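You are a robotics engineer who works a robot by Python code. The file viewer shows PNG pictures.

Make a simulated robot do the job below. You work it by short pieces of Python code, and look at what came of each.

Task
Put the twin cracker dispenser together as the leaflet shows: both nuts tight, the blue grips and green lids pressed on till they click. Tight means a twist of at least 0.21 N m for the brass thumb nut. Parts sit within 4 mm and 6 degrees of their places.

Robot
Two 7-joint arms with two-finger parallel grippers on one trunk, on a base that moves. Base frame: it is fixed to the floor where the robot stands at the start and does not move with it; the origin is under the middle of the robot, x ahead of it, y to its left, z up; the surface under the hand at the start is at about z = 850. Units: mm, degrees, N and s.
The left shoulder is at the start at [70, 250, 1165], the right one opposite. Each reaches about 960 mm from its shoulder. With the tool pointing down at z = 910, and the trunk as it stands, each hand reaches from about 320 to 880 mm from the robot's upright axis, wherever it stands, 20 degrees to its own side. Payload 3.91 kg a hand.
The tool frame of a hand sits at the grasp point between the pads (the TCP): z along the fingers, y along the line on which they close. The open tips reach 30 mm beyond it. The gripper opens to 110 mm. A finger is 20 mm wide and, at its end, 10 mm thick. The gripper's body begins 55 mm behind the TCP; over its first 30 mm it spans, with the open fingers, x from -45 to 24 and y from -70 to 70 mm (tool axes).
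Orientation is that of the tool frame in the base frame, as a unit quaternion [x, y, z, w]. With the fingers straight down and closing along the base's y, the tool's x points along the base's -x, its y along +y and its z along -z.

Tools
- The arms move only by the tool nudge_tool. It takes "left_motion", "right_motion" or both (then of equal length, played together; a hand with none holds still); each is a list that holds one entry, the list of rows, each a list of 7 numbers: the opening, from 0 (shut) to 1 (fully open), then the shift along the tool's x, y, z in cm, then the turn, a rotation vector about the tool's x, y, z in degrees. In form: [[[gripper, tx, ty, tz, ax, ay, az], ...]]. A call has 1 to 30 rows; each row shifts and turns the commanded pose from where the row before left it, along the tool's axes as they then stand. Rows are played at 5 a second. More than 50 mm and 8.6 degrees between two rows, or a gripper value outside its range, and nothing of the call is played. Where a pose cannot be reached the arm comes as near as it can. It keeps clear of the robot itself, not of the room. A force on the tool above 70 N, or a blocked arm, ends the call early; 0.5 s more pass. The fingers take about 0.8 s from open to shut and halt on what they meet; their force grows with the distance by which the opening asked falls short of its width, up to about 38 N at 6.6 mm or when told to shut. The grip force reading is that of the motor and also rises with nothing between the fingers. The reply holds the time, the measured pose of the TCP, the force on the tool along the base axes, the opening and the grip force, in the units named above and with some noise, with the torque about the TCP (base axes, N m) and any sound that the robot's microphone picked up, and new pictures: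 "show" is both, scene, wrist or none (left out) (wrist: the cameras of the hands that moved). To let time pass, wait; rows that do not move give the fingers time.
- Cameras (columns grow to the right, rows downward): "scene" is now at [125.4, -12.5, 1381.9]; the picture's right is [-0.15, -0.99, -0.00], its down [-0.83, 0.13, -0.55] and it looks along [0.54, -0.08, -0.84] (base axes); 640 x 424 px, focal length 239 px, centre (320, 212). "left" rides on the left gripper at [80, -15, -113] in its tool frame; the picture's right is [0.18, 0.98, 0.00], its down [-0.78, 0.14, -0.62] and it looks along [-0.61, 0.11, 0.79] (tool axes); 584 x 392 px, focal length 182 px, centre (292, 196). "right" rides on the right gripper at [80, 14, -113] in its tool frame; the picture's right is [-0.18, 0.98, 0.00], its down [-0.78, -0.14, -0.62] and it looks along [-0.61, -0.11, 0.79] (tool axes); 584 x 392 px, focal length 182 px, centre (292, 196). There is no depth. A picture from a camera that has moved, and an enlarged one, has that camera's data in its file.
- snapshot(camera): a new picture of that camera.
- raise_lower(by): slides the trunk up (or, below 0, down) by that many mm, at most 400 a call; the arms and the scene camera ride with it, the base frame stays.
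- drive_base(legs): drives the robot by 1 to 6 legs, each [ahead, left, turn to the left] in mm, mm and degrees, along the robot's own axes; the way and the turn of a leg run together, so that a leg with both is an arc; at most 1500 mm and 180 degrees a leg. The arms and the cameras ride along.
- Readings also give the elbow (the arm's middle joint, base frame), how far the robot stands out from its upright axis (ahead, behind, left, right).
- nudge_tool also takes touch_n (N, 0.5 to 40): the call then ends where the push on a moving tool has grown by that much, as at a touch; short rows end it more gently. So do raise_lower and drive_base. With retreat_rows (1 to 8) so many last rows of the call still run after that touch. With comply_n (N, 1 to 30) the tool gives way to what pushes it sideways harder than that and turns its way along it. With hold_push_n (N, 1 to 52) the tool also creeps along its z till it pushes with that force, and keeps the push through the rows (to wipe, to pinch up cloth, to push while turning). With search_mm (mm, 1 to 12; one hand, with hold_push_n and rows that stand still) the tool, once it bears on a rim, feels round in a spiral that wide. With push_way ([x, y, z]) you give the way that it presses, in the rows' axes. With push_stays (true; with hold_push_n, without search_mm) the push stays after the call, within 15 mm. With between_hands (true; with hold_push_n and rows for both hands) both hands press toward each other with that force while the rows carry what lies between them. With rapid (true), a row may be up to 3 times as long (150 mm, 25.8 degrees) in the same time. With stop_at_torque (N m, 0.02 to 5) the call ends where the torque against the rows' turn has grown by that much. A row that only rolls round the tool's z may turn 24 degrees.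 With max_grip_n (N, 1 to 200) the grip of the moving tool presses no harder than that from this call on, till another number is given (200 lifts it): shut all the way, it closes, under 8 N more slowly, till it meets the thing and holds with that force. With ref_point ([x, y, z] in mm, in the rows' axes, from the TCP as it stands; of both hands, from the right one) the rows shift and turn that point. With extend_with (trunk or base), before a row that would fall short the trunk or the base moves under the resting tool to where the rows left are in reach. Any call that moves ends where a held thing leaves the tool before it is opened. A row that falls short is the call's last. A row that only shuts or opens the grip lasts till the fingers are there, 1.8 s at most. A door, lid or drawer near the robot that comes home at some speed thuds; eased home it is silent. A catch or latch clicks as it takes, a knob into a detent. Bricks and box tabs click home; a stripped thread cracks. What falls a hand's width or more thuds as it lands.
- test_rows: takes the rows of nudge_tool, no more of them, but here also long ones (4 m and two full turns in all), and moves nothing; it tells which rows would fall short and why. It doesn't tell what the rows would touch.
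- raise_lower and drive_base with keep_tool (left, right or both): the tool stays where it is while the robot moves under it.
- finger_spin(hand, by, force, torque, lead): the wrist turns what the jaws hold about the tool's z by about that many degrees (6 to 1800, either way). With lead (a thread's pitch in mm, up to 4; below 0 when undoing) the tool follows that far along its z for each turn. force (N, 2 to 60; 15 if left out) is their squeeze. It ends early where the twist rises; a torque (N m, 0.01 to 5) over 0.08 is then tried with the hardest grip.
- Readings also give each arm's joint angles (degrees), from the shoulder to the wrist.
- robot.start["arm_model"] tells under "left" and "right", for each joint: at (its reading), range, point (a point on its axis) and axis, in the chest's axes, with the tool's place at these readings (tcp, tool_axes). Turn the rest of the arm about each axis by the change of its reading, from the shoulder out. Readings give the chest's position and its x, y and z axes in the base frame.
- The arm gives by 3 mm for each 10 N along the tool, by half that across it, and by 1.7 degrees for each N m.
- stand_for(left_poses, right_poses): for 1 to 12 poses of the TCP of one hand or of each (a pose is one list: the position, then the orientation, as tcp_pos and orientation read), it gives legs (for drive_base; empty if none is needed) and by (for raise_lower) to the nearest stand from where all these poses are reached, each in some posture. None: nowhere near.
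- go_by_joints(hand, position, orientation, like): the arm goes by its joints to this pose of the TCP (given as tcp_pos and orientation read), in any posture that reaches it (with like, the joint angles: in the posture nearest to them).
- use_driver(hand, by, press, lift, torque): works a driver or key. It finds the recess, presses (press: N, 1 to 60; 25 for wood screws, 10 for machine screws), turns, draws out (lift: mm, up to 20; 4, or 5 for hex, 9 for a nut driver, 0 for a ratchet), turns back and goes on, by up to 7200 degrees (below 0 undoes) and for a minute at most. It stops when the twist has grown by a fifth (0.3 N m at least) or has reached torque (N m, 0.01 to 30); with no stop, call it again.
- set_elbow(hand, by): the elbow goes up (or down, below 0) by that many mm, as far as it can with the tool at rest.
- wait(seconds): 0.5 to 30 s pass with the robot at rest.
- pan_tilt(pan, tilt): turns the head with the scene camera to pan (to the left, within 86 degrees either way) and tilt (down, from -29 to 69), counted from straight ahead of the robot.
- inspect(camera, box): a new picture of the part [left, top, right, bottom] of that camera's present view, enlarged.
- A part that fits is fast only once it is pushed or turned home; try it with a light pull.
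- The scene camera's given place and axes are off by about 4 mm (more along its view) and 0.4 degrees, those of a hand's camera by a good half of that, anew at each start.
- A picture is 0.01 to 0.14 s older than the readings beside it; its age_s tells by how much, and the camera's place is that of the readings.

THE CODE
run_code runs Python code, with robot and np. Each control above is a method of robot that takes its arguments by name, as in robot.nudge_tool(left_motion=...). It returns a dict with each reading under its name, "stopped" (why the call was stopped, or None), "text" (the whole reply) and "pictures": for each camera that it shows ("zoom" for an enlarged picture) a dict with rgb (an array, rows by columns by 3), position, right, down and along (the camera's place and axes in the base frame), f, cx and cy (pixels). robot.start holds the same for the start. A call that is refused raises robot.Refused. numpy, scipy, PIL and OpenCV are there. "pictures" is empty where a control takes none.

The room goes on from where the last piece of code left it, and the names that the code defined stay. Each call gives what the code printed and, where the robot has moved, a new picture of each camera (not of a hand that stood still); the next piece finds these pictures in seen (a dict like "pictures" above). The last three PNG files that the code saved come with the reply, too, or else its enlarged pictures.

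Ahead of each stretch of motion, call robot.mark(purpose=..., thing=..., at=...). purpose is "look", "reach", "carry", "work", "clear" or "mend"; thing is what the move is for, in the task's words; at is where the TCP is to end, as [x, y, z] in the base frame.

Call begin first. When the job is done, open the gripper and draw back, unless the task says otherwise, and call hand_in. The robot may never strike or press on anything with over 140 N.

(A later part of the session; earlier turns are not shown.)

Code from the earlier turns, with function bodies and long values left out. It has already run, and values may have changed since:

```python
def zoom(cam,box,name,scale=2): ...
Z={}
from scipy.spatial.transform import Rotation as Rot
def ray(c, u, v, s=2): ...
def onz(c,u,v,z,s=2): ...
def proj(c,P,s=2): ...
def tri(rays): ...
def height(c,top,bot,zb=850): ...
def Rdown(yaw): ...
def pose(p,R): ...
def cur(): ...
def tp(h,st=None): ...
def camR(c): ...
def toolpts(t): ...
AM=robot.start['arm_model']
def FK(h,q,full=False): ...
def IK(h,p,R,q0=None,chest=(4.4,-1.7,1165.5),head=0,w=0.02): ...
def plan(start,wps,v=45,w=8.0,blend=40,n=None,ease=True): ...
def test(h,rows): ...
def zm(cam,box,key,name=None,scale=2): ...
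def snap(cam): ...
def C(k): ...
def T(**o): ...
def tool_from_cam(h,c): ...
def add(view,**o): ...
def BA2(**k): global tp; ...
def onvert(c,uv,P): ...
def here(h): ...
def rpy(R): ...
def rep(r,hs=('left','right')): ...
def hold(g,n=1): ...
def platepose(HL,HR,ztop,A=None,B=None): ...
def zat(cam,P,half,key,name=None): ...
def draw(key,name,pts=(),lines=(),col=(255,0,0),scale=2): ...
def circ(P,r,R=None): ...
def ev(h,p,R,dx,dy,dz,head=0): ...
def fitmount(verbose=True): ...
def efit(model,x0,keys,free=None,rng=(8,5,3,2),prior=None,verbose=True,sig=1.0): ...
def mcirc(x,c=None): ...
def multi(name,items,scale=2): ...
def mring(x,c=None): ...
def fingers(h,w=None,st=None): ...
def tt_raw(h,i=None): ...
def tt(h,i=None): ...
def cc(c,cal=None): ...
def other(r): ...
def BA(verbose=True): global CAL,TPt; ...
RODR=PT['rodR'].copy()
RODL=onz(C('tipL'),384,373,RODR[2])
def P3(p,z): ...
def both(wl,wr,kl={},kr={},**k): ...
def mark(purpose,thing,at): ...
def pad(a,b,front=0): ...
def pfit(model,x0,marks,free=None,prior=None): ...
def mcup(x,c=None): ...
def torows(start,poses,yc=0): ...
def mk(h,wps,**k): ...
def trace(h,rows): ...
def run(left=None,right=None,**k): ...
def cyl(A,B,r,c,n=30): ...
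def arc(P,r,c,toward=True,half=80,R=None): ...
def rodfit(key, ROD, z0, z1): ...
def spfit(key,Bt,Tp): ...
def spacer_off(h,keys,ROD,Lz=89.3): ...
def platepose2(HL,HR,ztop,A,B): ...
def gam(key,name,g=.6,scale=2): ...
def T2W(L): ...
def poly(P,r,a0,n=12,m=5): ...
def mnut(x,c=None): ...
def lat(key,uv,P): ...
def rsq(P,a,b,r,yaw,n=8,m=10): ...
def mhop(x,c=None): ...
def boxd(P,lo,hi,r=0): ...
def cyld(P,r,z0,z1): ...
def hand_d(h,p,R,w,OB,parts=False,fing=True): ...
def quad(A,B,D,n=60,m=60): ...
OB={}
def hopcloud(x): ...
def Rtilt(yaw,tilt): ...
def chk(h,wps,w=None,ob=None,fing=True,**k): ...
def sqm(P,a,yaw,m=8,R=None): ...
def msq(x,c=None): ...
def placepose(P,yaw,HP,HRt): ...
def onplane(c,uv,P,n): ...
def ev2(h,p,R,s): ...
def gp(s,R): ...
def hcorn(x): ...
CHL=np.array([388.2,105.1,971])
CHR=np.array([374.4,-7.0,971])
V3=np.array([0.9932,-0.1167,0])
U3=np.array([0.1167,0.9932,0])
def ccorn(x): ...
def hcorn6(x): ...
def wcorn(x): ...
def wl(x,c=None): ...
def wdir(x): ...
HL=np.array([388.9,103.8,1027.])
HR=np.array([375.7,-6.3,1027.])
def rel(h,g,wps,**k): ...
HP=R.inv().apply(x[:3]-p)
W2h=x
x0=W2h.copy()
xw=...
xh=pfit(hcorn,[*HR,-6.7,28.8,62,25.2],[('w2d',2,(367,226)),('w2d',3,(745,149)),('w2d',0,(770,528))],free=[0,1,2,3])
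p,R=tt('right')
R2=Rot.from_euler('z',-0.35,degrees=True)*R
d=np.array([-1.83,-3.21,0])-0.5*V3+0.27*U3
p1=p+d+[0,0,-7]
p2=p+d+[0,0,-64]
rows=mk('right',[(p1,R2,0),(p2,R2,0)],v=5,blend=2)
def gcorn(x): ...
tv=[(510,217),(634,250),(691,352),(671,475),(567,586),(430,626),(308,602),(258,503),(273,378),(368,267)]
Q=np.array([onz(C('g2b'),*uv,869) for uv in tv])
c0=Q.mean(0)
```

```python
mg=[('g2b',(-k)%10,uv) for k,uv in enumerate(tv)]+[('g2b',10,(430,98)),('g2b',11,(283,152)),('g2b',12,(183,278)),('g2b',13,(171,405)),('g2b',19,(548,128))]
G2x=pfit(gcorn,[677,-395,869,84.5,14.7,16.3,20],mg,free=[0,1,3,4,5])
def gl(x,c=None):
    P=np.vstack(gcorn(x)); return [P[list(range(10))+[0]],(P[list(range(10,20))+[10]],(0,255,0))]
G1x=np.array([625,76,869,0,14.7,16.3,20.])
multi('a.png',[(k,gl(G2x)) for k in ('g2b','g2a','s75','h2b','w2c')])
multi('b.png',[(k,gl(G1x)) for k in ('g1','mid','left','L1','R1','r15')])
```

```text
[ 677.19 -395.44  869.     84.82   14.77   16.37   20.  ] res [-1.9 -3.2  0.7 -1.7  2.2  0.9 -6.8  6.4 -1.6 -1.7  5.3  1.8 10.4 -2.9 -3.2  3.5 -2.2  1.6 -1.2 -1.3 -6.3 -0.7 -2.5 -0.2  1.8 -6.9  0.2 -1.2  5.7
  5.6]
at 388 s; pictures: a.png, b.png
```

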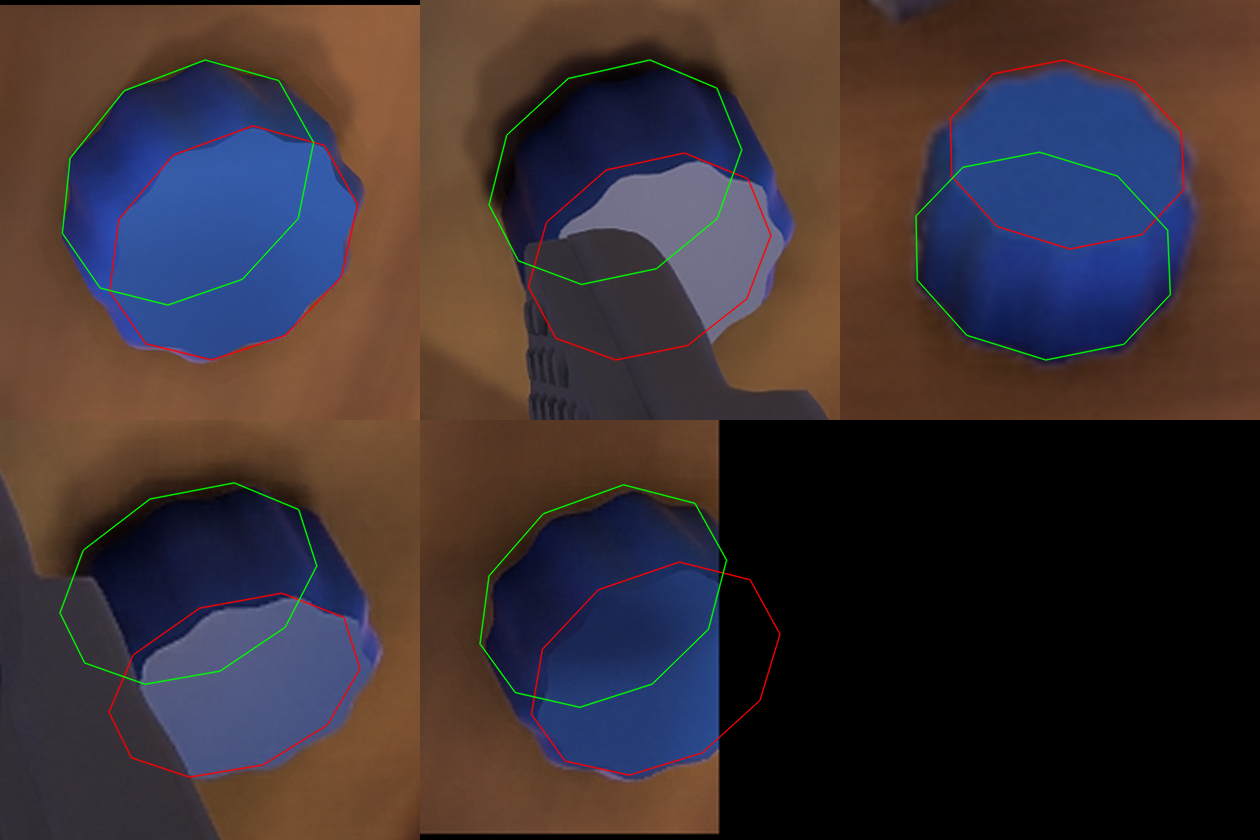

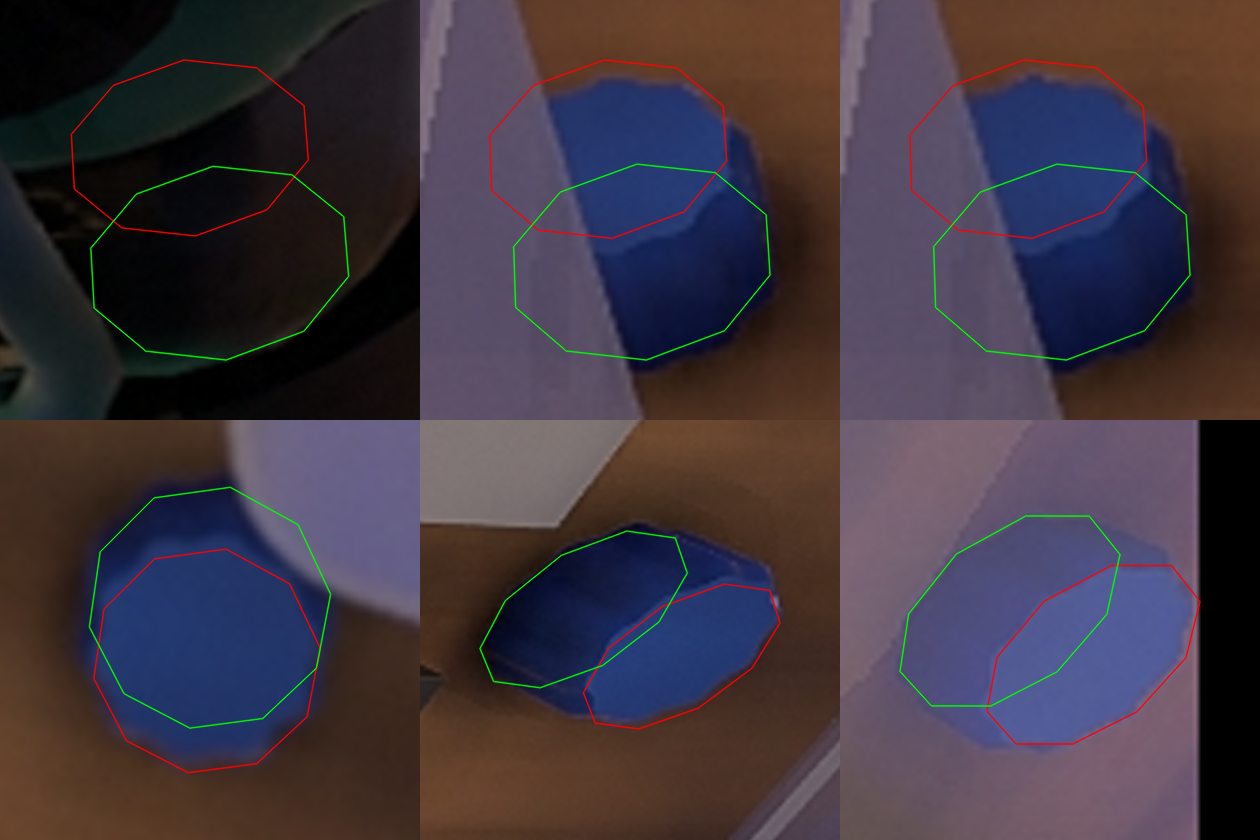

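```python
G1c=np.array([623.5,76,849.]); G2c=np.array([676.5,-395.4,849.])
def gpick(Gc,yaw,a):
    R=Rtilt(yaw,-a); return Gc+[0,0,12]-R.apply([0,0,26]),R
def gins(H,a,back=0):
    R=Rtilt(-6.7,90-a); return np.array([H[0],H[1],995])-V3*(46+back)-R.apply([0,0,26]),R
for yaw in (-90,-100,-108,-118):
    for a in (25,30,35,40,45):
        p,R=gpick(G1c,yaw,a); print('g1',yaw,a,{k:v for k,v in hand_d('right',p,R,48,OB,True).items() if v[0]<60})
for yaw in (156.8,192.8,228.8):
    for a in (30,40):
        p,R=gpick(G2c,yaw,a); print('g2',yaw,a,hand_d('right',p,R,48,OB,True))
```

```text
g1 -90 25 {'hop2': (35.2, 'fing'), 'hop1': (4.0, 'fing')}
g1 -90 30 {'hop2': (35.5, 'fing'), 'hop1': (5.4, 'fing')}
g1 -90 35 {'hop2': (35.5, 'fing'), 'hop1': (7.2, 'fing')}
g1 -90 40 {'hop2': (35.2, 'fing'), 'hop1': (8.7, 'fing')}
g1 -90 45 {'hop2': (35.0, 'fing'), 'hop1': (10.7, 'fing')}
g1 -100 25 {'hop2': (40.4, 'fing'), 'hop1': (-0.3, 'rail')}
g1 -100 30 {'hop2': (40.5, 'fing'), 'hop1': (2.2, 'fing')}
g1 -100 35 {'hop2': (40.2, 'fing'), 'hop1': (3.1, 'fing')}
g1 -100 40 {'hop2': (40.0, 'fing'), 'hop1': (3.7, 'fing')}
g1 -100 45 {'hop2': (39.8, 'fing'), 'hop1': (5.2, 'fing')}
g1 -108 25 {'hop2': (43.8, 'fing'), 'hop1': (-4.6, 'rail')}
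g1 -108 30 {'hop2': (43.8, 'fing'), 'hop1': (-0.9, 'rail')}
g1 -108 35 {'hop2': (43.5, 'fing'), 'hop1': (1.4, 'fing')}
g1 -108 40 {'hop2': (43.2, 'fing'), 'hop1': (1.4, 'fing')}
g1 -108 45 {'hop2': (43.1, 'fing'), 'hop1': (2.0, 'fing')}
g1 -118 25 {'hop2': (47.6, 'fing'), 'hop1': (-9.3, 'body')}
g1 -118 30 {'hop2': (47.4, 'fing'), 'hop1': (-7.5, 'rail')}
g1 -118 35 {'hop2': (47.2, 'fing'), 'hop1': (-2.8, 'rail')}
g1 -118 40 {'hop2': (47.0, 'fing'), 'hop1': (-0.9, 'fing')}
g1 -118 45 {'hop2': (46.9, 'fing'), 'hop1': (-0.9, 'fing')}
g2 156.8 30 {'leaf1': (4.8, 'fing'), 'wall': (163.6, 'cam')}
g2 156.8 40 {'leaf1': (4.7, 'fing')}
g2 192.8 30 {'leaf1': (14.1, 'fing'), 'wall': (154.4, 'cam')}
g2 192.8 40 {'leaf1': (14.2, 'fing')}
g2 228.8 30 {'leaf1': (22.2, 'fing'), 'wall': (151.1, 'cam')}
g2 228.8 40 {'leaf1': (22.9, 'fing'), 'wall': (156.8, 'fing')}
at 388 s; pictures: none, as the robot has not moved
```

```python
for yaw in (-60,-72,-80):
    for a in (30,35,40):
        p,R=gpick(G1c,yaw,a); print('g1',yaw,a,{k:v for k,v in hand_d('right',p,R,48,OB,True).items() if v[0]<60})
a=35
poses=[('right','g1',*gpick(G1c,-72,a)),('right','g2a',*gpick(G2c,228.8,a)),('right','g2b',*gpick(G2c,264.8,a)),('right','iL',*gins(HL,a,30)),('right','iR',*gins(HR,a,30)),
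 ('left','hL',HL+[0,0,-22],Rtilt(-6.7,-20)),('left','hR',HR+[0,0,-22],Rtilt(-6.7,-20)),('left','hL2',HL+[0,0,-22],Rtilt(173.3,10)),('left','hR2',HR+[0,0,-22],Rtilt(173.3,10)),
 ('left','hop1',np.array([541,119,960.]),Rdown(81.4)),('left','hop2',np.array([687,155,960.]),Rdown(78.2)),('left','pL',HL+[0,0,130],Rdown(83.3)),('left','pR',HR+[0,0,130],Rdown(83.3)),
 ('right','lL',HL+[0,0,175],Rdown(-96.7)),('right','lR',HR+[0,0,175],Rdown(-96.7))]
print(' '*22,*[f'{n:10s}' for _,n,_,_ in poses])
import time; t0=time.time()
for s in [(55,-15,218,-9.4),(-40,0,200,-9.4),(-60,3,150,-9.4),(-80,7,100,-9.4),(-80,7,200,-9.4),(-120,14,100,-9.4)]:
    print(f'{str(s):22s}',*[ev2(h,p,R,s) for h,n,p,R in poses])
print(time.time()-t0)
```

```text
g1 -60 30 {'leaf1': (59.6, 'rail'), 'hop2': (20.1, 'fing'), 'hop1': (22.6, 'fing')}
g1 -60 35 {'leaf1': (54.2, 'rail'), 'hop2': (22.0, 'fing'), 'hop1': (23.3, 'fing')}
g1 -60 40 {'leaf1': (44.7, 'wrist'), 'hop2': (23.9, 'fing'), 'hop1': (23.8, 'fing')}
g1 -72 30 {'hop2': (27.4, 'fing'), 'hop1': (16.4, 'fing')}
g1 -72 35 {'leaf1': (58.5, 'rail'), 'hop2': (27.9, 'fing'), 'hop1': (18.1, 'fing')}
g1 -72 40 {'leaf1': (53.8, 'rail'), 'hop2': (28.1, 'fing'), 'hop1': (18.8, 'fing')}
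g1 -80 30 {'hop2': (30.9, 'fing'), 'hop1': (11.0, 'fing')}
g1 -80 35 {'hop2': (31.2, 'fing'), 'hop1': (13.2, 'fing')}
g1 -80 40 {'leaf1': (58.8, 'rail'), 'hop2': (31.1, 'fing'), 'hop1': (15.4, 'fing')}
                       g1         g2a        g2b        iL         iR         hL         hR         hL2        hR2        hop1       hop2       pL         pR         lL         lR        
(55, -15, 218, -9.4)    20j2/ -76  67j2/ -49  46j4/ -97  16j2/  63  20j4/  53  16j4/ -96  23j4/  97  11j4/  88  18j4/  99  30j4/ -22  47j6/ -44 X  15        6j4/  25  14j2/  25  20j4/  25
(-40, 0, 200, -9.4)    X   6       43j4/ -63 X  17       14j2/  59   4j2/ -27  29j4/-107  35j4/  82  23j4/  78  30j4/  89  44j6/ -29  45j6/ -56  11j4/  -3  19j4/   8  18j2/  10  25j6/   9
(-60, 3, 150, -9.4)    X   4       44j4/ -60 X  17       10j2/  51   6j6/ -29  28j6/-107  28j6/ -98  23j4/  78  30j4/  88  43j6/ -30  40j6/ -58  15j4/  -6  22j4/   5  18j2/   5  26j6/   5
(-80, 7, 100, -9.4)    X   5       43j4/ -58 X  19        0j2/ -42   8j2/ -30  25j6/-108  25j6/ -99  24j4/  76  27j6/  86  37j6/ -33  35j6/ -60  19j4/ -10  25j6/   1  18j2/   0  26j6/  -1
(-80, 7, 200, -9.4)    X  29       20j4/ -75 X  42        0j2/ -42   9j2/ -32  31j6/-111  30j6/-103  30j4/  74  35j6/  83  44j6/ -34  43j6/ -63  18j4/  -9  25j4/   2  18j2/   3  25j6/   2
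(-120, 14, 100, -9.4)  X  29       20j4/ -70 X  45        4j2/ -47  14j2/ -36  25j6/-113  25j6/-105  26j6/  71  26j6/  80  36j6/ -38  34j6/ -67  25j6/ -15  25j6/  -5  18j2/  -6  25j6/  -7
57.015385389328
at 388 s; pictures: none, as the robot has not moved
```

```python
def PO(p,R): return [float(x) for x in p]+[float(x) for x in R.as_quat()]
def sf(L=None,R=None):
    k={}
    if L: k['left_poses']=[PO(*x) for x in L]
    if R: k['right_poses']=[PO(*x) for x in R]
    r=robot.stand_for(**k); return r['text']
print(cur()['stands out'],cur()['trunk travel left (down, up)'])
for a in (35,45,55):
    for nm,H in (('L',HL),('R',HR)):
        print(a,nm,sf(R=[gins(H,a,30),gins(H,a,0)]))
    print(a,'all',sf(R=[gins(HL,a,30),gins(HL,a,0),gins(HR,a,30),gins(HR,a,0),gpick(G1c,-72,a),gpick(G2c,228.8,a)],L=[(HL+[0,0,-22],Rtilt(-6.7,-20)),(HR+[0,0,-22],Rtilt(-6.7,-20))]))
```

```text
[512.0, 290.0, 724.0, 355.0] [-818.0, 122.0]
35 L legs: []
by: 0.0
35 R legs: []
by: 0.0
35 all legs: [[0.0, 0.0, 30.0]]
by: 100.0
45 L legs: []
by: 100.0
45 R legs: []
by: 100.0
45 all legs: [[-75.0, -75.0, 0.0], [0.0, 0.0, 30.0]]
by: -300.0
55 L legs: []
by: 100.0
55 R legs: []
by: 100.0
55 all legs: [[-75.0, 75.0, 0.0], [0.0, 0.0, 15.0]]
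by: -500.0
at 388 s; pictures: scene
```

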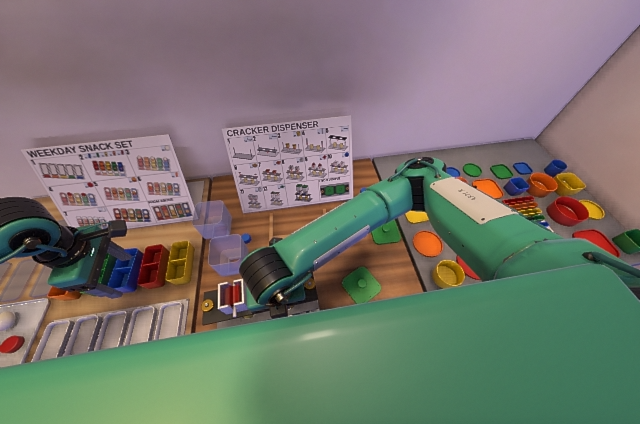

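```python
AX={h:np.array(AM[h]['axis'])/np.linalg.norm(AM[h]['axis'],axis=1)[:,None] for h in AM}; PTS={h:np.array(AM[h]['point']) for h in AM}; RG={h:np.array(AM[h]['range']) for h in AM}
KX={h:[np.array([[0,-a[2],a[1]],[a[2],0,-a[0]],[-a[1],a[0],0]]) for a in AX[h]] for h in AM}; K2={h:[k@k for k in KX[h]] for h in AM}
AT={h:np.array(AM[h]['at']) for h in AM}; TC={h:np.array(AM[h]['tcp']) for h in AM}; TA={h:np.array(AM[h]['tool_axes']).T for h in AM}
I3=np.eye(3)
def fkj(h,q):
    R=I3;t=np.zeros(3);P=np.empty((7,3));A=np.empty((7,3)); th=np.radians(q-AT[h]); s=np.sin(th);c=1-np.cos(th)
    for i in range(7):
        p=PTS[h][i]; P[i]=R@p+t; A[i]=R@AX[h][i]; R=R@(I3+s[i]*KX[h][i]+c[i]*K2[h][i]); t=P[i]-R@p
    e=R@TC[h]+t; D=e-P
    Jv=np.stack([A[:,1]*D[:,2]-A[:,2]*D[:,1],A[:,2]*D[:,0]-A[:,0]*D[:,2],A[:,0]*D[:,1]-A[:,1]*D[:,0]])
    return e,R@TA[h],np.vstack([Jv,A.T*200]),P
def ik2(h,p,R,q0,s,it=60,ns=1.0):
    ch=np.array([6+s[0],-4+s[1],1165.5+s[2]]); Rc=Rot.from_euler('z',s[3],degrees=True).as_matrix()
    pl=Rc.T@(np.array(p)-ch); Rl=Rc.T@R.as_matrix(); q=np.array(q0,float); rg=RG[h]
    for k in range(it):
        e,Rt,J,P=fkj(h,q); E=Rl@Rt.T; w=np.array([E[2,1]-E[1,2],E[0,2]-E[2,0],E[1,0]-E[0,1]])/2; sn=np.linalg.norm(w); an=np.arctan2(sn,(np.trace(E)-1)/2)
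        r=np.concatenate([pl-e,w/(sn+1e-9)*an*200]); Ji=J.T@np.linalg.inv(J@J.T+100*np.eye(6))
        g=np.exp(-(q-rg[:,0])/12)-np.exp(-(rg[:,1]-q)/12); g=g/(np.abs(g).sum()+0.02)*np.radians(6)*ns*(k<it-8)
        dq=Ji@r+g-Ji@(J@g); dq*=min(1,0.35/(np.abs(dq).max()+1e-9)); q=np.clip(q+np.degrees(dq),rg[:,0],rg[:,1])
    mg=np.minimum(q-rg[:,0],rg[:,1]-q)
    return q,np.linalg.norm(r),mg.min(),mg.argmin(),P@Rc.T+ch
def best(h,p,R,s,flip=False):
    o=[]
    for j7 in (-110,0,110):
        q0=[85,27,-90,110,-92,90,j7] if not flip else [85,27,-90,110,88,-80,j7]
        o.append(ik2(h,p,R,q0,s,40))
    return max(o,key=lambda x:(x[1]<1,x[2]-x[1]))
def fm(o): return f"{o[2]:3.0f}j{o[3]+1}" if o[1]<1 else f"X{o[1]:4.0f}"
def gins(H,a,back=0,phi=0,up=False):
    R=Rot.from_rotvec(V3*phi,degrees=True)*(Rtilt(173.3,-(90-a)) if up else Rtilt(-6.7,90-a)); return np.array([H[0],H[1],995])-V3*(46+back)-R.apply([0,0,26]),R
t0=time.time()
for s in [(55,-15,218,-9.4),(-20,-3,218,-9.4),(-60,3,150,-9.4)]:
    print(s)
    for up in (False,True):
        for phi in (-60,-30,0,30,60,90):
            oo=[best('right',*gins(H,35,25,phi,up),s) for H in (HL,HR)]
            print('  up' if up else '  dn',phi,*[fm(o) for o in oo],oo[0][0].round(0),oo[1][0].round(0),'wrist',oo[1][4][5].round(0))
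print(time.time()-t0)
```

```text
(55, -15, 218, -9.4)
  dn -60 X 244 X 170 [  63.  -23. -140.   88. -111.  115.  -63.] [  69.  -23. -143.  103. -104.  115.  -50.] wrist [ 234.   48. 1017.]
  dn -30 X 150 X  99 [  64.  -23. -132.   98. -130.  115.  -51.] [  72.  -23. -137.  114. -122.  115.  -35.] wrist [ 197.   44. 1081.]
  dn 0 X  58 X  46 [  60.  -23. -128.  108. -154.  115.  -40.] [  72.  -23. -138.  124. -143.  115.  -17.] wrist [ 155.    7. 1110.]
  dn 30 X  53 X  34 [ -66.  -23.  -41.  115. -164.    5.  139.] [  71.  -23. -147.  129. -164.  115.    5.] wrist [ 134.  -47. 1098.]
  dn 60 X 142 X  89 [  70.  -23. -147.  117. -164.  115.   27.] [  73.  -23. -147.  128. -164.  115.   41.] wrist [ 144.  -47. 1095.]
  dn 90  13j5  20j5 [ -38.    1.  -51.  108. -151.  -14. -146.] [ -38.   17.  -47.  119. -144.  -15. -143.] wrist [ 115. -100.  995.]
  up -60 X 223 X 170 [  59.  -23. -139.   87. -119.  115.  112.] [  69.  -23. -143.  103. -104.  115.  130.] wrist [ 234.   48. 1017.]
  up -30 X 145 X  99 [  63.  -23. -131.   98. -132.  115.  128.] [  72.  -23. -137.  114. -122.  115.  145.] wrist [ 197.   44. 1081.]
  up 0 X  56 X  46 [  60.  -23. -128.  108. -155.  115.  140.] [  72.  -23. -138.  124. -143.  115.  162.] wrist [ 155.    8. 1110.]
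  up 30 X  57 X  36 [  65.  -23. -135.  115. -164.  115.  168.] [  72.  -23. -147.  129. -164.  115. -172.] wrist [ 137.  -49. 1098.]
  up 60 X 142   9j5 [  71.  -23. -147.  117. -164.  115. -153.] [ -56.   -3.  -34.  127. -155.   10.    8.] wrist [ 117.  -84. 1057.]
  up 90  28j2  25j4 [ -34.    5.  -56.  108. -131.  -17.   16.] [ -35.   20.  -51.  119. -131.  -18.   27.] wrist [ 115. -100.  995.]
(-20, -3, 218, -9.4)
  dn -60 X 187 X 116 [  68.  -23. -136.   85. -123.  115.  -77.] [  76.  -23. -141.  101. -114.  115.  -64.] wrist [ 211.   68. 1037.]
  dn -30 X  88 X  37 [  68.  -23. -127.   95. -139.  115.  -63.] [  78.  -23. -135.  112. -130.  115.  -46.] wrist [ 162.   67. 1096.]
  dn 0 X   7   2j2 [  67.  -23. -125.  106. -156.  115.  -45.] [  79.  -21. -136.  122. -148.  112.  -25.] wrist [ 129.   23. 1119.]
  dn 30 X  15 X   4 [  75.  -23. -134.  114. -164.  105.  -11.] [  84.  -23. -147.  128. -164.  108.    7.] wrist [ 124.  -40. 1102.]
  dn 60 X 121 X  64 [  81.  -23. -147.  116. -164.  108.   31.] [  83.  -23. -147.  127. -164.  114.   40.] wrist [ 113.  -41. 1100.]
  dn 90  17j5  23j5 [ -31.   -3.  -46.  107. -147.   -6. -146.] [ -31.   13.  -42.  117. -141.   -6. -141.] wrist [ 115. -100.  995.]
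  up -60 X 180 X 116 [  67.  -23. -136.   85. -125.  115.  101.] [  76.  -23. -141.  101. -114.  115.  116.] wrist [ 211.   69. 1037.]
  up -30 X  84 X  37 [  67.  -23. -127.   95. -140.  115.  116.] [  78.  -23. -135.  112. -130.  115.  134.] wrist [ 162.   68. 1096.]
  up 0 X   4   0j6 [  66.  -23. -125.  106. -156.  115.  134.] [  76.  -18. -134.  122. -152.  115.  150.] wrist [ 130.   23. 1119.]
  up 30 X  14 X   6 [  75.  -23. -134.  114. -164.  105.  169.] [  84.  -23. -147.  128. -164.  108. -172.] wrist [ 125.  -40. 1102.]
  up 60 X   2   8j5 [ -49.  -22.  -37.  114. -164.   15.    5.] [ -47.   -9.  -30.  126. -156.   21.   11.] wrist [ 117.  -84. 1057.]
  up 90  22j2  27j4 [ -30.   -1.  -48.  107. -132.   -7.   20.] [ -30.   14.  -43.  117. -130.   -7.   30.] wrist [ 115. -100.  995.]
(-60, 3, 150, -9.4)
  dn -60 X 165 X  87 [  83.  -23. -129.   90. -116.  115.  -80.] [  90.  -23. -133.  107. -111.  115.  -68.] wrist [ 207.   86. 1057.]
  dn -30 X  73 X  10 [  81.  -23. -120.  100. -130.  115.  -64.] [  90.  -23. -127.  117. -124.  115.  -50.] wrist [ 145.   80. 1102.]
  dn 0 X   2   5j2 [  81.  -23. -119.  111. -144.  111.  -44.] [  92.  -18. -128.  127. -141.  107.  -27.] wrist [ 130.   23. 1119.]
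  dn 30   3j2   2j5 [  85.  -20. -125.  119. -160.  102.  -14.] [  94.  -15. -137.  134. -162.  103.    1.] wrist [ 122.  -39. 1102.]
  dn 60 X  79 X  54 [  94.  -23. -140.  122. -164.  102.   30.] [  98.  -23. -147.  134. -164.  109.   45.] wrist [ 121.  -66. 1078.]
  dn 90   9j5  16j5 [ -33.  -11.  -42.  115. -155.    8. -143.] [ -33.    3.  -35.  126. -148.   10. -138.] wrist [ 115. -100.  995.]
  up -60 X 164 X  87 [  83.  -23. -129.   90. -117.  115.  100.] [  90.  -23. -133.  107. -111.  115.  112.] wrist [ 207.   86. 1057.]
  up -30 X  72 X  10 [  81.  -23. -120.  100. -131.  115.  116.] [  90.  -23. -127.  117. -124.  115.  130.] wrist [ 145.   80. 1102.]
  up 0   1j6   4j6 [  77.  -21. -117.  111. -149.  114.  132.] [  88.  -15. -126.  127. -145.  111.  148.] wrist [ 130.   23. 1119.]
  up 30   1j5   0j2 [  81.  -17. -124.  119. -163.  103.  161.] [ 101.  -23. -140.  134. -157.   99. -169.] wrist [ 123.  -39. 1102.]
  up 60 X  79 X   1 [  94.  -23. -140.  122. -164.  102. -150.] [ -44.  -19.  -30.  133. -164.   35.   13.] wrist [ 117.  -84. 1057.]
  up 90  11j2  18j4 [ -34.  -12.  -41.  115. -146.    9.   26.] [ -33.    2.  -34.  126. -141.   11.   36.] wrist [ 115. -100.  995.]
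4.3144402503967285
at 388 s; pictures: none, as the robot has not moved
```

```python
def gpick(Gc,yaw,a):
    R=Rtilt(yaw,-a); tz=R.apply([0,0,1.]); tipz=2.5+10*np.sin(np.radians(a)); hz=tz*[1,1,0]/np.linalg.norm(tz[:2])
    return Gc+[0,0,tipz]+hz*(3+a/15)-32*tz,R
def gins(H,a,back=0,phi=0):
    p,R=gpick(np.zeros(3),0,a)  # knob frame: z up = outward
    Rk=Rot.from_rotvec(V3*phi,degrees=True)*Rot.from_euler('z',-6.7,degrees=True)*Rot.from_euler('y',-90,degrees=True)
    return np.array([H[0],H[1],995])-V3*(34+back)+Rk.apply(p),Rk*R
print(rpy(gins(HL,35)[1]),rpy(Rtilt(-6.7,55)))
for s in [(55,-15,218,-9.4),(0,-6,218,-9.4),(-40,0,150,-9.4),(-40,0,50,-9.4),(0,-6,150,5),(-40,0,100,5)]:
    print(s)
    for a in (45,55,62):
        print('  a',a,'g1',*[fm(best('right',*gpick(G1c,y,a),s)) for y in (-72,-85)],'g2',*[fm(best('right',*gpick(G2c,y,a),s)) for y in (192.8,228.8)],'| ins',*[f"{phi}:"+'/'.join(fm(best('right',*gins(H,a,30,phi),s)) for H in (HL,HR)) for phi in (-15,0,15,30)])
for a in (45,55,62):
    for y in (-72,-85,-95): print(a,y,{k:v for k,v in hand_d('right',*gpick(G1c,y,a),48,OB,True).items() if v[0]<60})
```

```text
[  0.  -55.   -6.7] [  0.  -55.   -6.7]
(55, -15, 218, -9.4)
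  a 45 g1  21j2  26j2 g2  20j5  67j4 | ins -15:X  78/X  30 0:X  29/X   3 15:X   5/  1j2 30:X  20/X  14
  a 55 g1  20j2  27j2 g2  23j5  64j4 | ins -15:X  47/  0j2 0:X   5/  6j6 15:  3j2/  8j2 30:  2j2/X   5
  a 62 g1  18j2  26j2 g2  32j5  60j4 | ins -15:X  25/  3j2 0:  1j2/ 11j2 15:  7j2/  9j4 30:  4j5/X  15
(0, -6, 218, -9.4)
  a 45 g1  10j2  20j2 g2  28j5  52j4 | ins -15:X  34/  2j2 0:X   2/  5j2 15:  3j2/  7j2 30:  1j2/X   3
  a 55 g1 X  13  19j2 g2  28j5  49j4 | ins -15:X  13/  6j2 0:  3j2/ 12j6 15:  8j2/ 10j5 30:  3j5/X  15
  a 62 g1 X  21  17j2 g2  38j5  45j4 | ins -15:X   6/  9j2 0:  5j2/ 17j2 15: 12j2/ 12j4 30:  4j5/X  27
(-40, 0, 150, -9.4)
  a 45 g1   7j2  19j2 g2  36j5  52j4 | ins -15:X  21/  4j2 0:  1j2/  9j6 15:  6j2/  9j4 30:  5j2/  1j5
  a 55 g1 X  10  19j2 g2  28j5  49j4 | ins -15:X  10/  8j2 0:  4j2/ 14j4 15: 11j2/  9j4 30: 10j5/  0j5
  a 62 g1 X  21  18j2 g2  32j5  46j4 | ins -15:  0j2/ 11j2 0:  7j2/ 15j4 15: 14j2/  9j4 30: 13j5/  4j5
(-40, 0, 50, -9.4)
  a 45 g1  18j2  25j2 g2  41j5  64j4 | ins -15:X  36/  4j2 0:X   1/  8j4 15:  5j2/  3j4 30: 10j2/X  10
  a 55 g1  18j2  26j2 g2  28j5  63j4 | ins -15:X  16/  9j2 0:  4j2/ 10j4 15: 10j2/  3j4 30: 14j4/X  13
  a 62 g1  17j2  26j2 g2  25j5  62j4 | ins -15:  0j2/ 12j2 0:  7j2/ 11j4 15: 13j2/  5j4 30: 14j4/X   6
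(0, -6, 150, 5)
  a 45 g1  42j2  46j2 g2  19j5  66j4 | ins -15:X   9/  3j2 0:  1j2/  6j6 15:  5j6/  3j4 30:  5j2/  0j4
  a 55 g1  42j2  47j2 g2  15j5  69j4 | ins -15:  2j2/  9j2 0:  7j2/  6j4 15: 12j2/  1j4 30: 12j4/X  22
  a 62 g1  41j2  46j2 g2  22j5  70j4 | ins -15:  5j2/ 14j2 0: 11j2/  6j4 15: 16j4/  0j4 30: 10j4/X  33
(-40, 0, 100, 5)
  a 45 g1  41j2  45j2 g2  30j5  70j4 | ins -15:  2j2/  8j2 0:  6j2/  5j4 15: 11j6/X   3 30: 11j2/X  29
  a 55 g1  41j2  46j2 g2  17j5  71j4 | ins -15:  6j2/ 12j4 0: 12j2/  5j4 15: 15j4/X  11 30:  9j4/X  46
  a 62 g1  40j2  46j2 g2  20j5  69j4 | ins -15:  9j2/ 13j4 0: 15j2/  5j4 15: 15j4/X  11 30:  9j4/X  50
45 -72 {'leaf1': (50.3, 'body'), 'hop2': (25.8, 'fing'), 'hop1': (17.2, 'fing')}
45 -85 {'hop2': (30.4, 'fing'), 'hop1': (12.4, 'fing')}
45 -95 {'hop2': (34.9, 'fing'), 'hop1': (6.4, 'fing')}
55 -72 {'leaf1': (31.3, 'wrist'), 'hop2': (25.1, 'fing'), 'hop1': (17.6, 'fing')}
55 -85 {'leaf1': (52.1, 'body'), 'hop2': (30.1, 'fing'), 'hop1': (14.4, 'fing')}
55 -95 {'hop2': (34.7, 'fing'), 'hop1': (9.4, 'fing')}
62 -72 {'leaf1': (14.4, 'wrist'), 'hop2': (25.0, 'fing'), 'hop1': (17.5, 'fing')}
62 -85 {'leaf1': (45.0, 'body'), 'hop2': (30.1, 'fing'), 'hop1': (15.0, 'fing')}
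62 -95 {'leaf1': (57.1, 'rail'), 'hop2': (34.8, 'fing'), 'hop1': (11.4, 'fing')}
at 388 s; pictures: none, as the robot has not moved
```

```python
def mg(h,p,R,s,j7,it=22):
    o=ik2(h,p,R,[85,27,-100,110,-110,90,j7],s,it); return o[2] if o[1]<1.5 else -o[1]/3
def score(s,a,det=False):
    d={}
    d['iL']=max(min(mg('right',*gins(HL,a,30,phi),s,-30),99) for phi in (0,15))
    d['iR']=max(min(mg('right',*gins(HR,a,30,phi),s,-30),99) for phi in (-10,5))
    if min(d.values())<10 and not det: return min(d.values()),d
    d['g1']=mg('right',*gpick(G1c,-80,a),s,-70); d['g2']=mg('right',*gpick(G2c,210,a),s,-20)
    d['hL']=mg('left',HL+[0,0,-22],Rtilt(173.3,20),s,-120) if 0 else max(mg('left',HL+[0,0,-22],Rtilt(173.3,20),s,j) for j in (-120,100))
    d['hR']=max(mg('left',HR+[0,0,-22],Rtilt(173.3,20),s,j) for j in (-120,100))
    d['hop2']=mg('left',np.array([687,155,960.]),Rdown(78.2),s,-50); d['pL']=mg('left',HL+[0,0,130],Rdown(83.3),s,-10)
    d['lL']=mg('right',HL+[0,0,175],Rdown(-96.7),s,0); d['lR']=mg('right',HR+[0,0,175],Rdown(-96.7),s,0)
    return min(d.values()),d
rng=np.random.default_rng(0); res=[]; t0=time.time()
while time.time()-t0<50:
    s=(round(rng.uniform(-220,0)),round(rng.uniform(-80,140)),round(rng.uniform(-20,260)),round(rng.uniform(-15,30))); a=int(rng.choice([40,50,58]))
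    sc,d=score(s,a); res.append((sc,s,a,d))
res.sort(key=lambda x:-x[0]); print(len(res))
for sc,s,a,d in res[:14]: print(round(sc),s,a,{k:round(v) for k,v in d.items()})
```

```text
527
20 (-108, -46, 43, 5) 58 {'iL': 21, 'iR': 20, 'g1': 32, 'g2': 64, 'hL': 25, 'hR': 27, 'hop2': 30, 'pL': 24, 'lL': 22, 'lR': 23}
18 (-122, 15, -11, -5) 58 {'iL': 23, 'iR': 19, 'g1': 18, 'g2': 65, 'hL': 23, 'hR': 25, 'hop2': 28, 'pL': 20, 'lL': 18, 'lR': 20}
17 (-72, -29, 178, 6) 58 {'iL': 19, 'iR': 17, 'g1': 30, 'g2': 39, 'hL': 32, 'hR': 33, 'hop2': 30, 'pL': 26, 'lL': 29, 'lR': 28}
16 (-62, 8, 120, -6) 58 {'iL': 16, 'iR': 17, 'g1': 20, 'g2': 66, 'hL': 30, 'hR': 33, 'hop2': 38, 'pL': 18, 'lL': 22, 'lR': 28}
15 (-74, -34, 91, 0) 58 {'iL': 15, 'iR': 17, 'g1': 27, 'g2': 66, 'hL': 29, 'hR': 31, 'hop2': 35, 'pL': 23, 'lL': 23, 'lR': 27}
15 (-95, -14, 111, 2) 50 {'iL': 16, 'iR': 15, 'g1': 28, 'g2': 68, 'hL': 30, 'hR': 31, 'hop2': 35, 'pL': 28, 'lL': 26, 'lR': 27}
15 (-106, 14, -9, -6) 50 {'iL': 18, 'iR': 15, 'g1': 21, 'g2': 67, 'hL': 23, 'hR': 26, 'hop2': 29, 'pL': 19, 'lL': 18, 'lR': 20}
13 (-35, -59, 172, 7) 58 {'iL': 13, 'iR': 14, 'g1': 35, 'g2': 44, 'hL': 32, 'hR': 33, 'hop2': 38, 'pL': 19, 'lL': 27, 'lR': 26}
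13 (-76, -42, 103, 11) 50 {'iL': 17, 'iR': 13, 'g1': 44, 'g2': 59, 'hL': 29, 'hR': 29, 'hop2': 23, 'pL': 29, 'lL': 27, 'lR': 26}
13 (-107, -70, 7, -2) 58 {'iL': 13, 'iR': 20, 'g1': 16, 'g2': 65, 'hL': 22, 'hR': 26, 'hop2': 29, 'pL': 19, 'lL': 14, 'lR': 21}
13 (-55, -61, 99, 3) 58 {'iL': 13, 'iR': 14, 'g1': 31, 'g2': 55, 'hL': 29, 'hR': 31, 'hop2': 36, 'pL': 21, 'lL': 22, 'lR': 27}
12 (-56, 77, 192, -4) 58 {'iL': 18, 'iR': 12, 'g1': 20, 'g2': 48, 'hL': 35, 'hR': 34, 'hop2': 39, 'pL': 23, 'lL': 31, 'lR': 23}
12 (-29, -50, -19, 7) 50 {'iL': 12, 'iR': 12, 'g1': 46, 'g2': 42, 'hL': 23, 'hR': 26, 'hop2': 29, 'pL': 20, 'lL': 20, 'lR': 20}
11 (-25, -30, 15, -2) 58 {'iL': 11, 'iR': 14, 'g1': 35, 'g2': 51, 'hL': 23, 'hR': 28, 'hop2': 32, 'pL': 18, 'lL': 21, 'lR': 23}
at 388 s; pictures: none, as the robot has not moved
```

```python
def score(s,a,det=False):
    d={}
    d['iL']=max(mg('right',*gins(HL,a,35,phi),s,-30) for phi in (0,12))
    d['iR']=max(mg('right',*gins(HR,a,35,phi),s,-30) for phi in (-10,0))
    if min(d.values())<15 and not det: return min(d.values()),d
    d['g1']=mg('right',*gpick(G1c,-76,a),s,-70); d['g2']=mg('right',*gpick(G2c,195,a),s,-20)
    d['hL']=mg('left',HL+[0,0,-19],Rtilt(-6.7,-30),s,-110); d['hR']=mg('left',HR+[0,0,-19],Rtilt(-6.7,-30),s,-110)
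    d['hop2']=mg('left',np.array([687,155,960.]),Rdown(78.2),s,-50); d['pL']=mg('left',HL+[0,0,130],Rdown(83.3),s,-10)
    d['lL']=mg('right',HL+[0,0,175],Rdown(-96.7),s,0); d['lR']=mg('right',HR+[0,0,175],Rdown(-96.7),s,0)
    return min(d.values()),d
res=[]; t0=time.time()
while time.time()-t0<55:
    s=(round(rng.uniform(-160,-60)),round(rng.uniform(-60,60)),int(rng.choice([110,160,218])),round(rng.uniform(-6,14))); a=int(rng.choice([50,56]))
    sc,d=score(s,a); res.append((sc,s,a,d))
res.sort(key=lambda x:-x[0]); print(len(res))
for dz in (110,160,218):
  for sc,s,a,d in [r for r in res if r[1][2]==dz][:5]: print(round(sc),s,a,{k:round(v) for k,v in d.items()})
```

```text
756
17 (-94, -16, 110, 1) 56 {'iL': 17, 'iR': 18, 'g1': 20, 'g2': 27, 'hL': 24, 'hR': 26, 'hop2': 35, 'pL': 27, 'lL': 26, 'lR': 27}
17 (-100, -25, 110, 6) 56 {'iL': 20, 'iR': 17, 'g1': 30, 'g2': 20, 'hL': 23, 'hR': 24, 'hop2': 25, 'pL': 29, 'lL': 26, 'lR': 27}
16 (-108, -1, 110, 3) 56 {'iL': 22, 'iR': 16, 'g1': 18, 'g2': 32, 'hL': 23, 'hR': 24, 'hop2': 28, 'pL': 28, 'lL': 27, 'lR': 27}
15 (-101, -55, 110, 4) 56 {'iL': 15, 'iR': 18, 'g1': 15, 'g2': 17, 'hL': 23, 'hR': 25, 'hop2': 33, 'pL': 27, 'lL': 25, 'lR': 27}
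15 (-105, -34, 110, 6) 50 {'iL': 16, 'iR': 15, 'g1': 28, 'g2': 29, 'hL': 22, 'hR': 24, 'hop2': 23, 'pL': 28, 'lL': 26, 'lR': 27}
16 (-82, -18, 160, 6) 56 {'iL': 19, 'iR': 16, 'g1': 28, 'g2': 17, 'hL': 26, 'hR': 26, 'hop2': 27, 'pL': 29, 'lL': 29, 'lR': 29}
15 (-97, 6, 160, 6) 56 {'iL': 22, 'iR': 15, 'g1': 21, 'g2': 28, 'hL': 25, 'hR': 25, 'hop2': 16, 'pL': 31, 'lL': 29, 'lR': 28}
15 (-93, 15, 160, 4) 56 {'iL': 21, 'iR': 15, 'g1': 18, 'g2': 33, 'hL': 26, 'hR': 26, 'hop2': 25, 'pL': 31, 'lL': 29, 'lR': 28}
15 (-76, 37, 160, -4) 56 {'iL': 19, 'iR': 15}
15 (-60, -38, 160, 9) 56 {'iL': 16, 'iR': 15}
15 (-67, 24, 218, 5) 56 {'iL': 19, 'iR': 15}
15 (-95, 37, 218, -4) 50 {'iL': 15, 'iR': 17}
15 (-100, -22, 218, 11) 50 {'iL': 20, 'iR': 15}
14 (-95, 49, 218, 7) 56 {'iL': 22, 'iR': 14}
14 (-95, -36, 218, 12) 50 {'iL': 18, 'iR': 14}
at 388 s; pictures: none, as the robot has not moved
```

```python
p,R=tt('right')
tgt=p-8*V3+[0,0,85]
mark('clear','red paddle wheel',tgt)
run(right=rel('right',0.3,[(tgt,R,0.42)],v=35))
zat('right',HR+[0,0,-20],90,'w2f','b.png')
mark('reach','blue grip',[172,60,1102])
other(robot.drive_base(legs=[[-143,-16,13.4]]))
mark('reach','blue grip',[172,60,1030])
other(robot.raise_lower(by=-70))
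r=cur(); print(r['robot x, y, heading'],r['chest position'],r['head pan, tilt'])
zat('scene',(CHR+CHL)/2+[0,0,30],54,'s82','a.png')
```

```text
right meas-pred [-0.64  0.94 -0.63] rot [-0.14  0.14 -0.01]
t 389.4 stopped: None
right [ 323.02   -1.53 1101.49] rpy [ -0.34  -0.54 173.5 ] F [-0.2, -0.2, 0.1] T [0.0, 0.0, 0.0] w 46.5 gf 0.1 
   q [70.8, 4.4, -94.0, 128.5, -108.3, 97.0, 120.5] elb [453.8, -349.1, 1251.3]
t 391.2 stopped: None
left [ 255.63  403.18 1097.94] rpy [ 0.01  0.24 97.01] F [-0.3, 0.5, -0.3] T [0.01, -0.01, -0.02] w 76.7 gf 0.1 
   q [75.0, 87.3, -92.0, 131.9, -102.0, 77.8, -41.2] elb [-29.1, 632.3, 1371.8]
right [ 167.19   50.3  1102.47] rpy [  -0.31   -0.17 -172.84] F [-0.8, 0.2, 0.2] T [0.02, -0.03, 0.0] w 46.5 gf 0.0 
   q [70.9, 4.3, -94.0, 128.5, -108.3, 97.2, 120.6] elb [377.5, -253.9, 1252.1]
t 392.7 stopped: None
left [ 257.92  402.92 1029.21] rpy [ 0.08  0.23 97.08] F [-0.2, 0.0, 0.1] T [-0.01, 0.03, 0.02] w 76.7 gf 0.1 
   q [75.5, 87.2, -92.7, 131.7, -102.1, 77.6, -41.3] elb [-25.3, 627.0, 1301.7]
right [ 169.5    50.29 1032.42] rpy [  -0.28   -0.32 -172.91] F [-0.6, 0.7, -0.6] T [-0.03, -0.04, 0.0] w 46.5 gf 0.0 
   q [70.7, 4.3, -94.1, 128.4, -108.6, 97.2, 120.6] elb [379.3, -255.9, 1179.7]
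[-91.6, -30.1, 4.3] [-84.3, -26.3, 1314.1] [-8.8, 56.6]
at 393 s; pictures: scene, right, left, b.png, a.png
```

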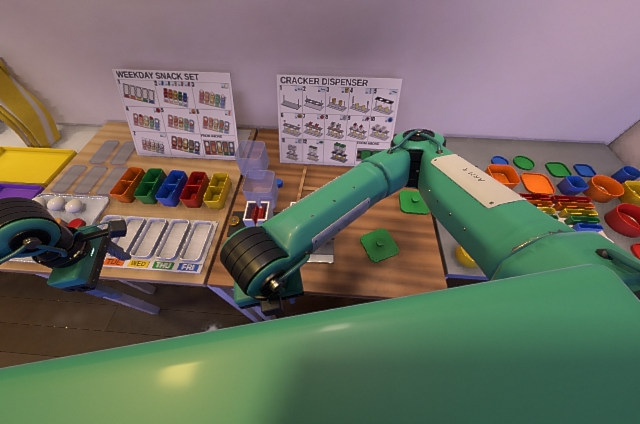

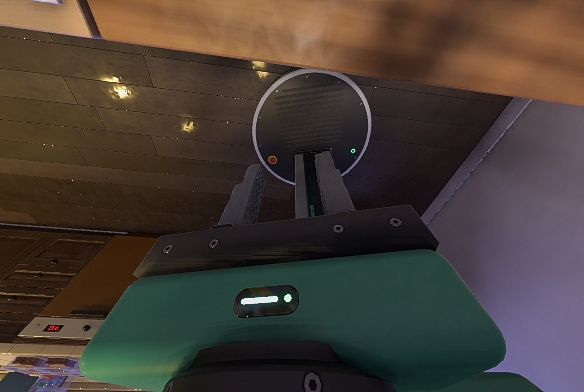

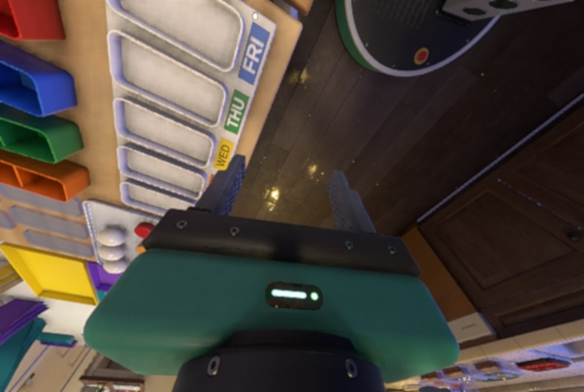

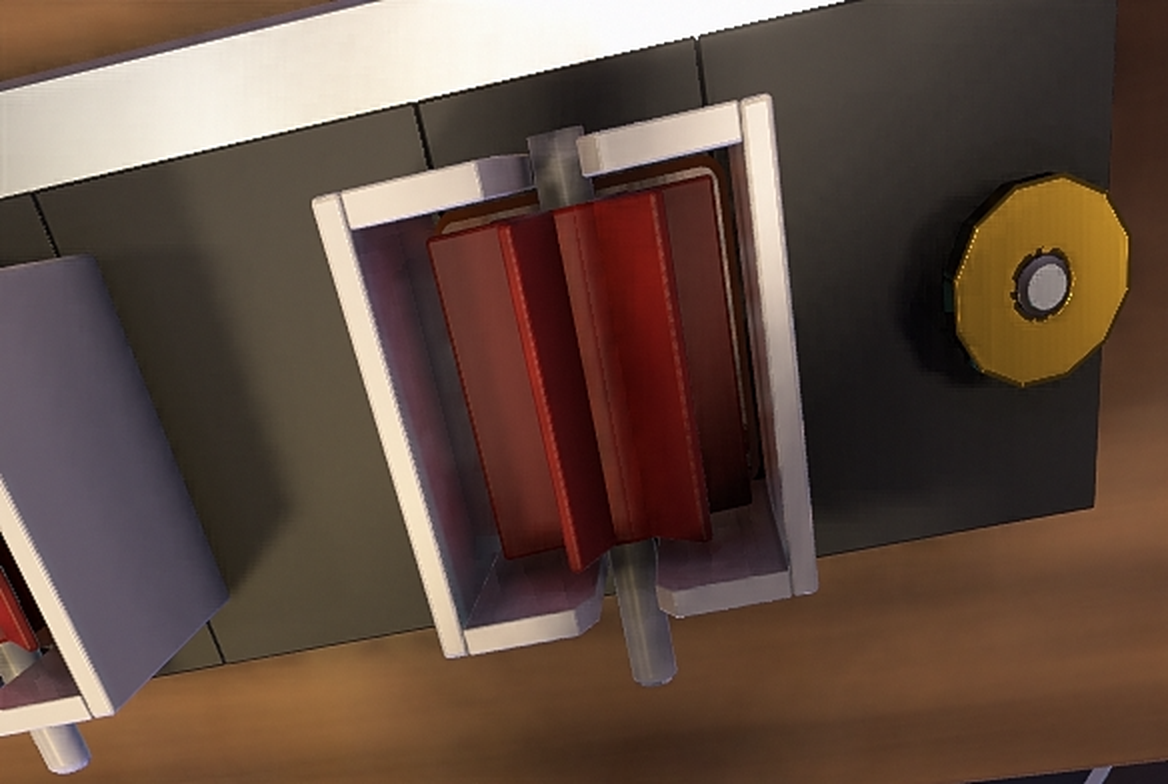

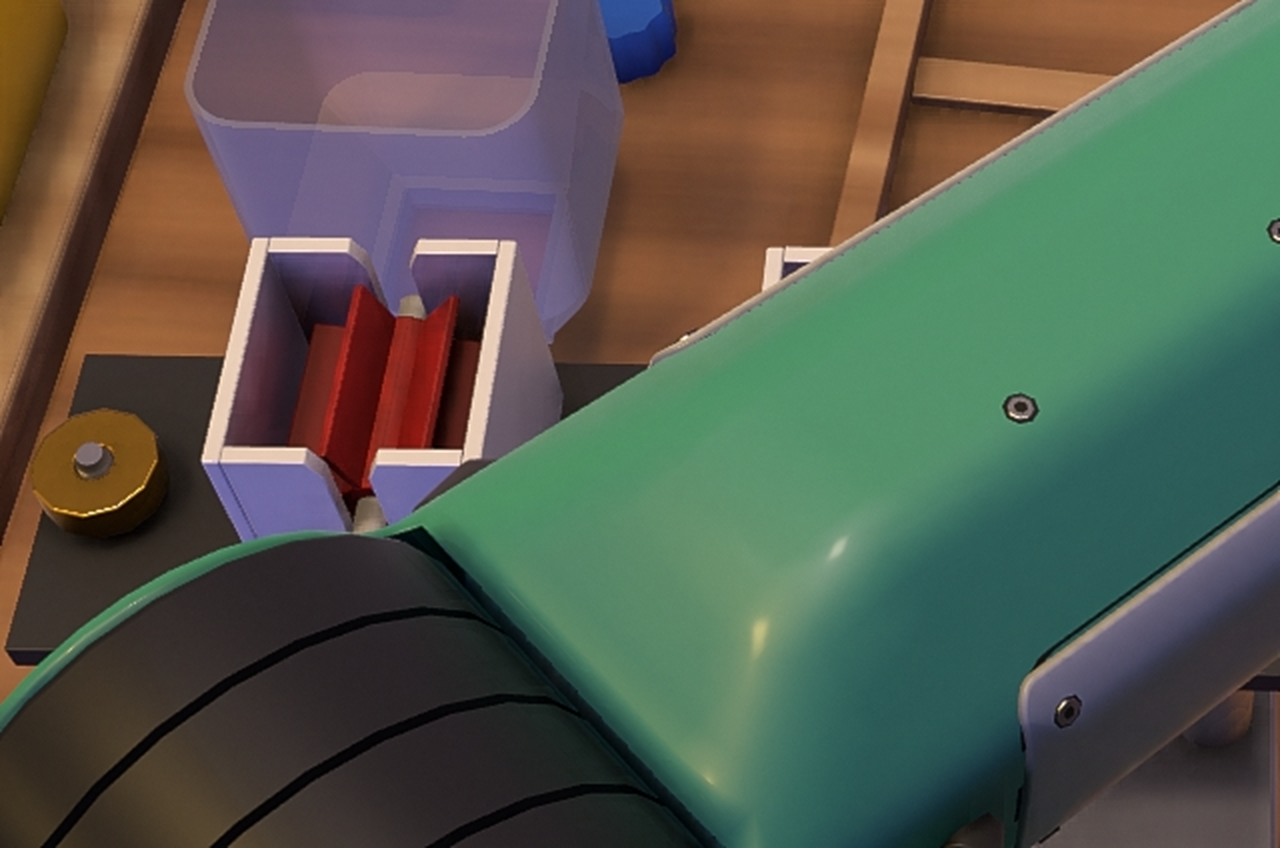

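```python
x=pfit(hcorn,[388,104,1027,-6.7,28.8,62,25.2],[('s82',1,(202,461)),('s82',2,(252,238)),('s82',3,(516,241))],free=[0,1,3])
x0=W2h.copy(); x0[:4]=[375,-7,995,-6.7]; x0[9]=0
xw=pfit(wcorn,x0,[('w2f',6,(428,240)),('w2f',7,(502,226)),('w2f',8,(656,194)),('w2f',9,(710,178)),('w2f',0,(505,558)),('w2f',1,(576,571)),('w2f',2,(708,540)),('w2f',3,(750,504))],free=[0,1,2,3,4])
xh=pfit(hcorn,[*HR,-6.7,28.8,62,25.2],[('w2f',2,(311,199)),('w2f',3,(772,94)),('w2f',0,(818,592)),('w2f',1,(445,659))],free=[0,1,2,3])
print('wheel rel housing V,U,z',(xw[:3]-xh[:3])@V3,(xw[:3]-xh[:3])@U3,xw[2]-xh[2])
def boxc(c,hv,hu,z0,z1,st=5):
    v=np.linspace(-hv,hv,int(2*hv/st)+2);u=np.linspace(-hu,hu,int(2*hu/st)+2);z=np.linspace(z0,z1,int((z1-z0)/st)+2)
    G=np.array(np.meshgrid(v,u,z,indexing='ij')).reshape(3,-1).T; k=(np.abs(G[:,0])>=hv-.01)|(np.abs(G[:,1])>=hu-.01)|(G[:,2]>=z1-.01); G=G[k]
    return np.array([c[0],c[1],0])+G[:,:1]*V3+G[:,1:2]*U3+G[:,2:]*[0,0,1]
OB['hL']=boxc(HL,28.8,28.8,965,1027,4);OB['hR']=boxc(HR,28.8,28.8,965,1027,4);OB['plate']=boxc((HL+HR)/2,40,144,960,965)
OB['nuts']=np.vstack([circ([*c[:2],z],14.4) for c in (RODL,RODR) for z in (972,981,985)])
OB['table']=boxc([560,-130],260,300,849,850,20)
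OB['lids']=np.vstack([circ([346,-234.5,877],13),circ([497,-392,877],13)])
OB['rack']=boxc([575,-98],115,92,858,860,12)
S3=(-90.5,-23,148.6,4.3)
def armchk(h,poses,s=None,ob=None,q=None,pr=True):
    s=s or S3; q=np.array(cur()[h+'_joint angles']) if q is None else q; ob=ob or OB; out=[]
    for p,R,g in poses:
        q,e,m,j,P=ik2(h,p,R,q,s,14,0.15); a=P[3];b=P[5]; best_=(999,'')
        for nm,Q in ob.items():
            t=np.clip((Q-a)@(b-a)/((b-a)@(b-a)),0,1); d=np.linalg.norm(Q-a-t[:,None]*(b-a),axis=1).min()-55
            if d<best_[0]: best_=(d,nm)
        out.append((round(e,1),round(m),j+1,round(best_[0]),best_[1]))
    if pr: print('worst margin',min(out,key=lambda o:o[1]),'worst forearm',min(out,key=lambda o:o[3]),'max err',max(o[0] for o in out),'q end',q.round(0))
    return q
A_=56
pg,Rg=gpick(G1c,-74,A_); hov=pg+[8,-28,40]
print(pg,hov)
wr=[(np.array([250,10,1105.]),Rtilt(198,-5),0.44),(np.array([470,-30,1100.]),Rtilt(245,-28),0.44),(np.array([600,10,1000.]),Rtilt(280,-50),0.44),(hov,Rg,0.44)]
chk('right',wr,blend=70); armchk('right',plan(here('right'),wr,blend=70))
rows=mk('right',wr,blend=70); test('right',rows)
```

```text
[ 389.15  104.14 1027.     -6.17   28.8    62.     25.2 ] res [-0.5  0.9  0.8 -0.4 -0.3 -0.6]
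[375.04  -8.13 995.77  -6.82   8.8   21.25  22.32  47.85  30.23   0.  ] res [ 0.1  0.3  0.7  0.7  0.5 -1.5 -0.2 -0.3  1.  -0.  -0.3  0.1 -1.1  1.5 -0.7 -0.8]
[ 375.65   -8.22 1028.57   -6.74   28.8    62.     25.2 ] res [ 0.  -0.2 -0.3  0.1  0.3  0.2  0.  -0.1]
wheel rel housing V,U,z -0.6081007522830876 0.02345848638311104 -32.80241041088527
[628.96  56.97 877.68] [636.96  28.97 917.68]
min clearance 30.7 at [627.  24. 940.] {'hop1': (30.7, 'fing')}
worst margin (np.float64(0.0), 14, np.int64(4), 189, 'hR') worst forearm (np.float64(0.0), 27, np.int64(4), 50, 'leaf1') max err 0.0 q end [ 62.   6. -71.  29. -58.  72. -98.]
right 18 rows: every row is in reach
at 393 s; pictures: scene
```

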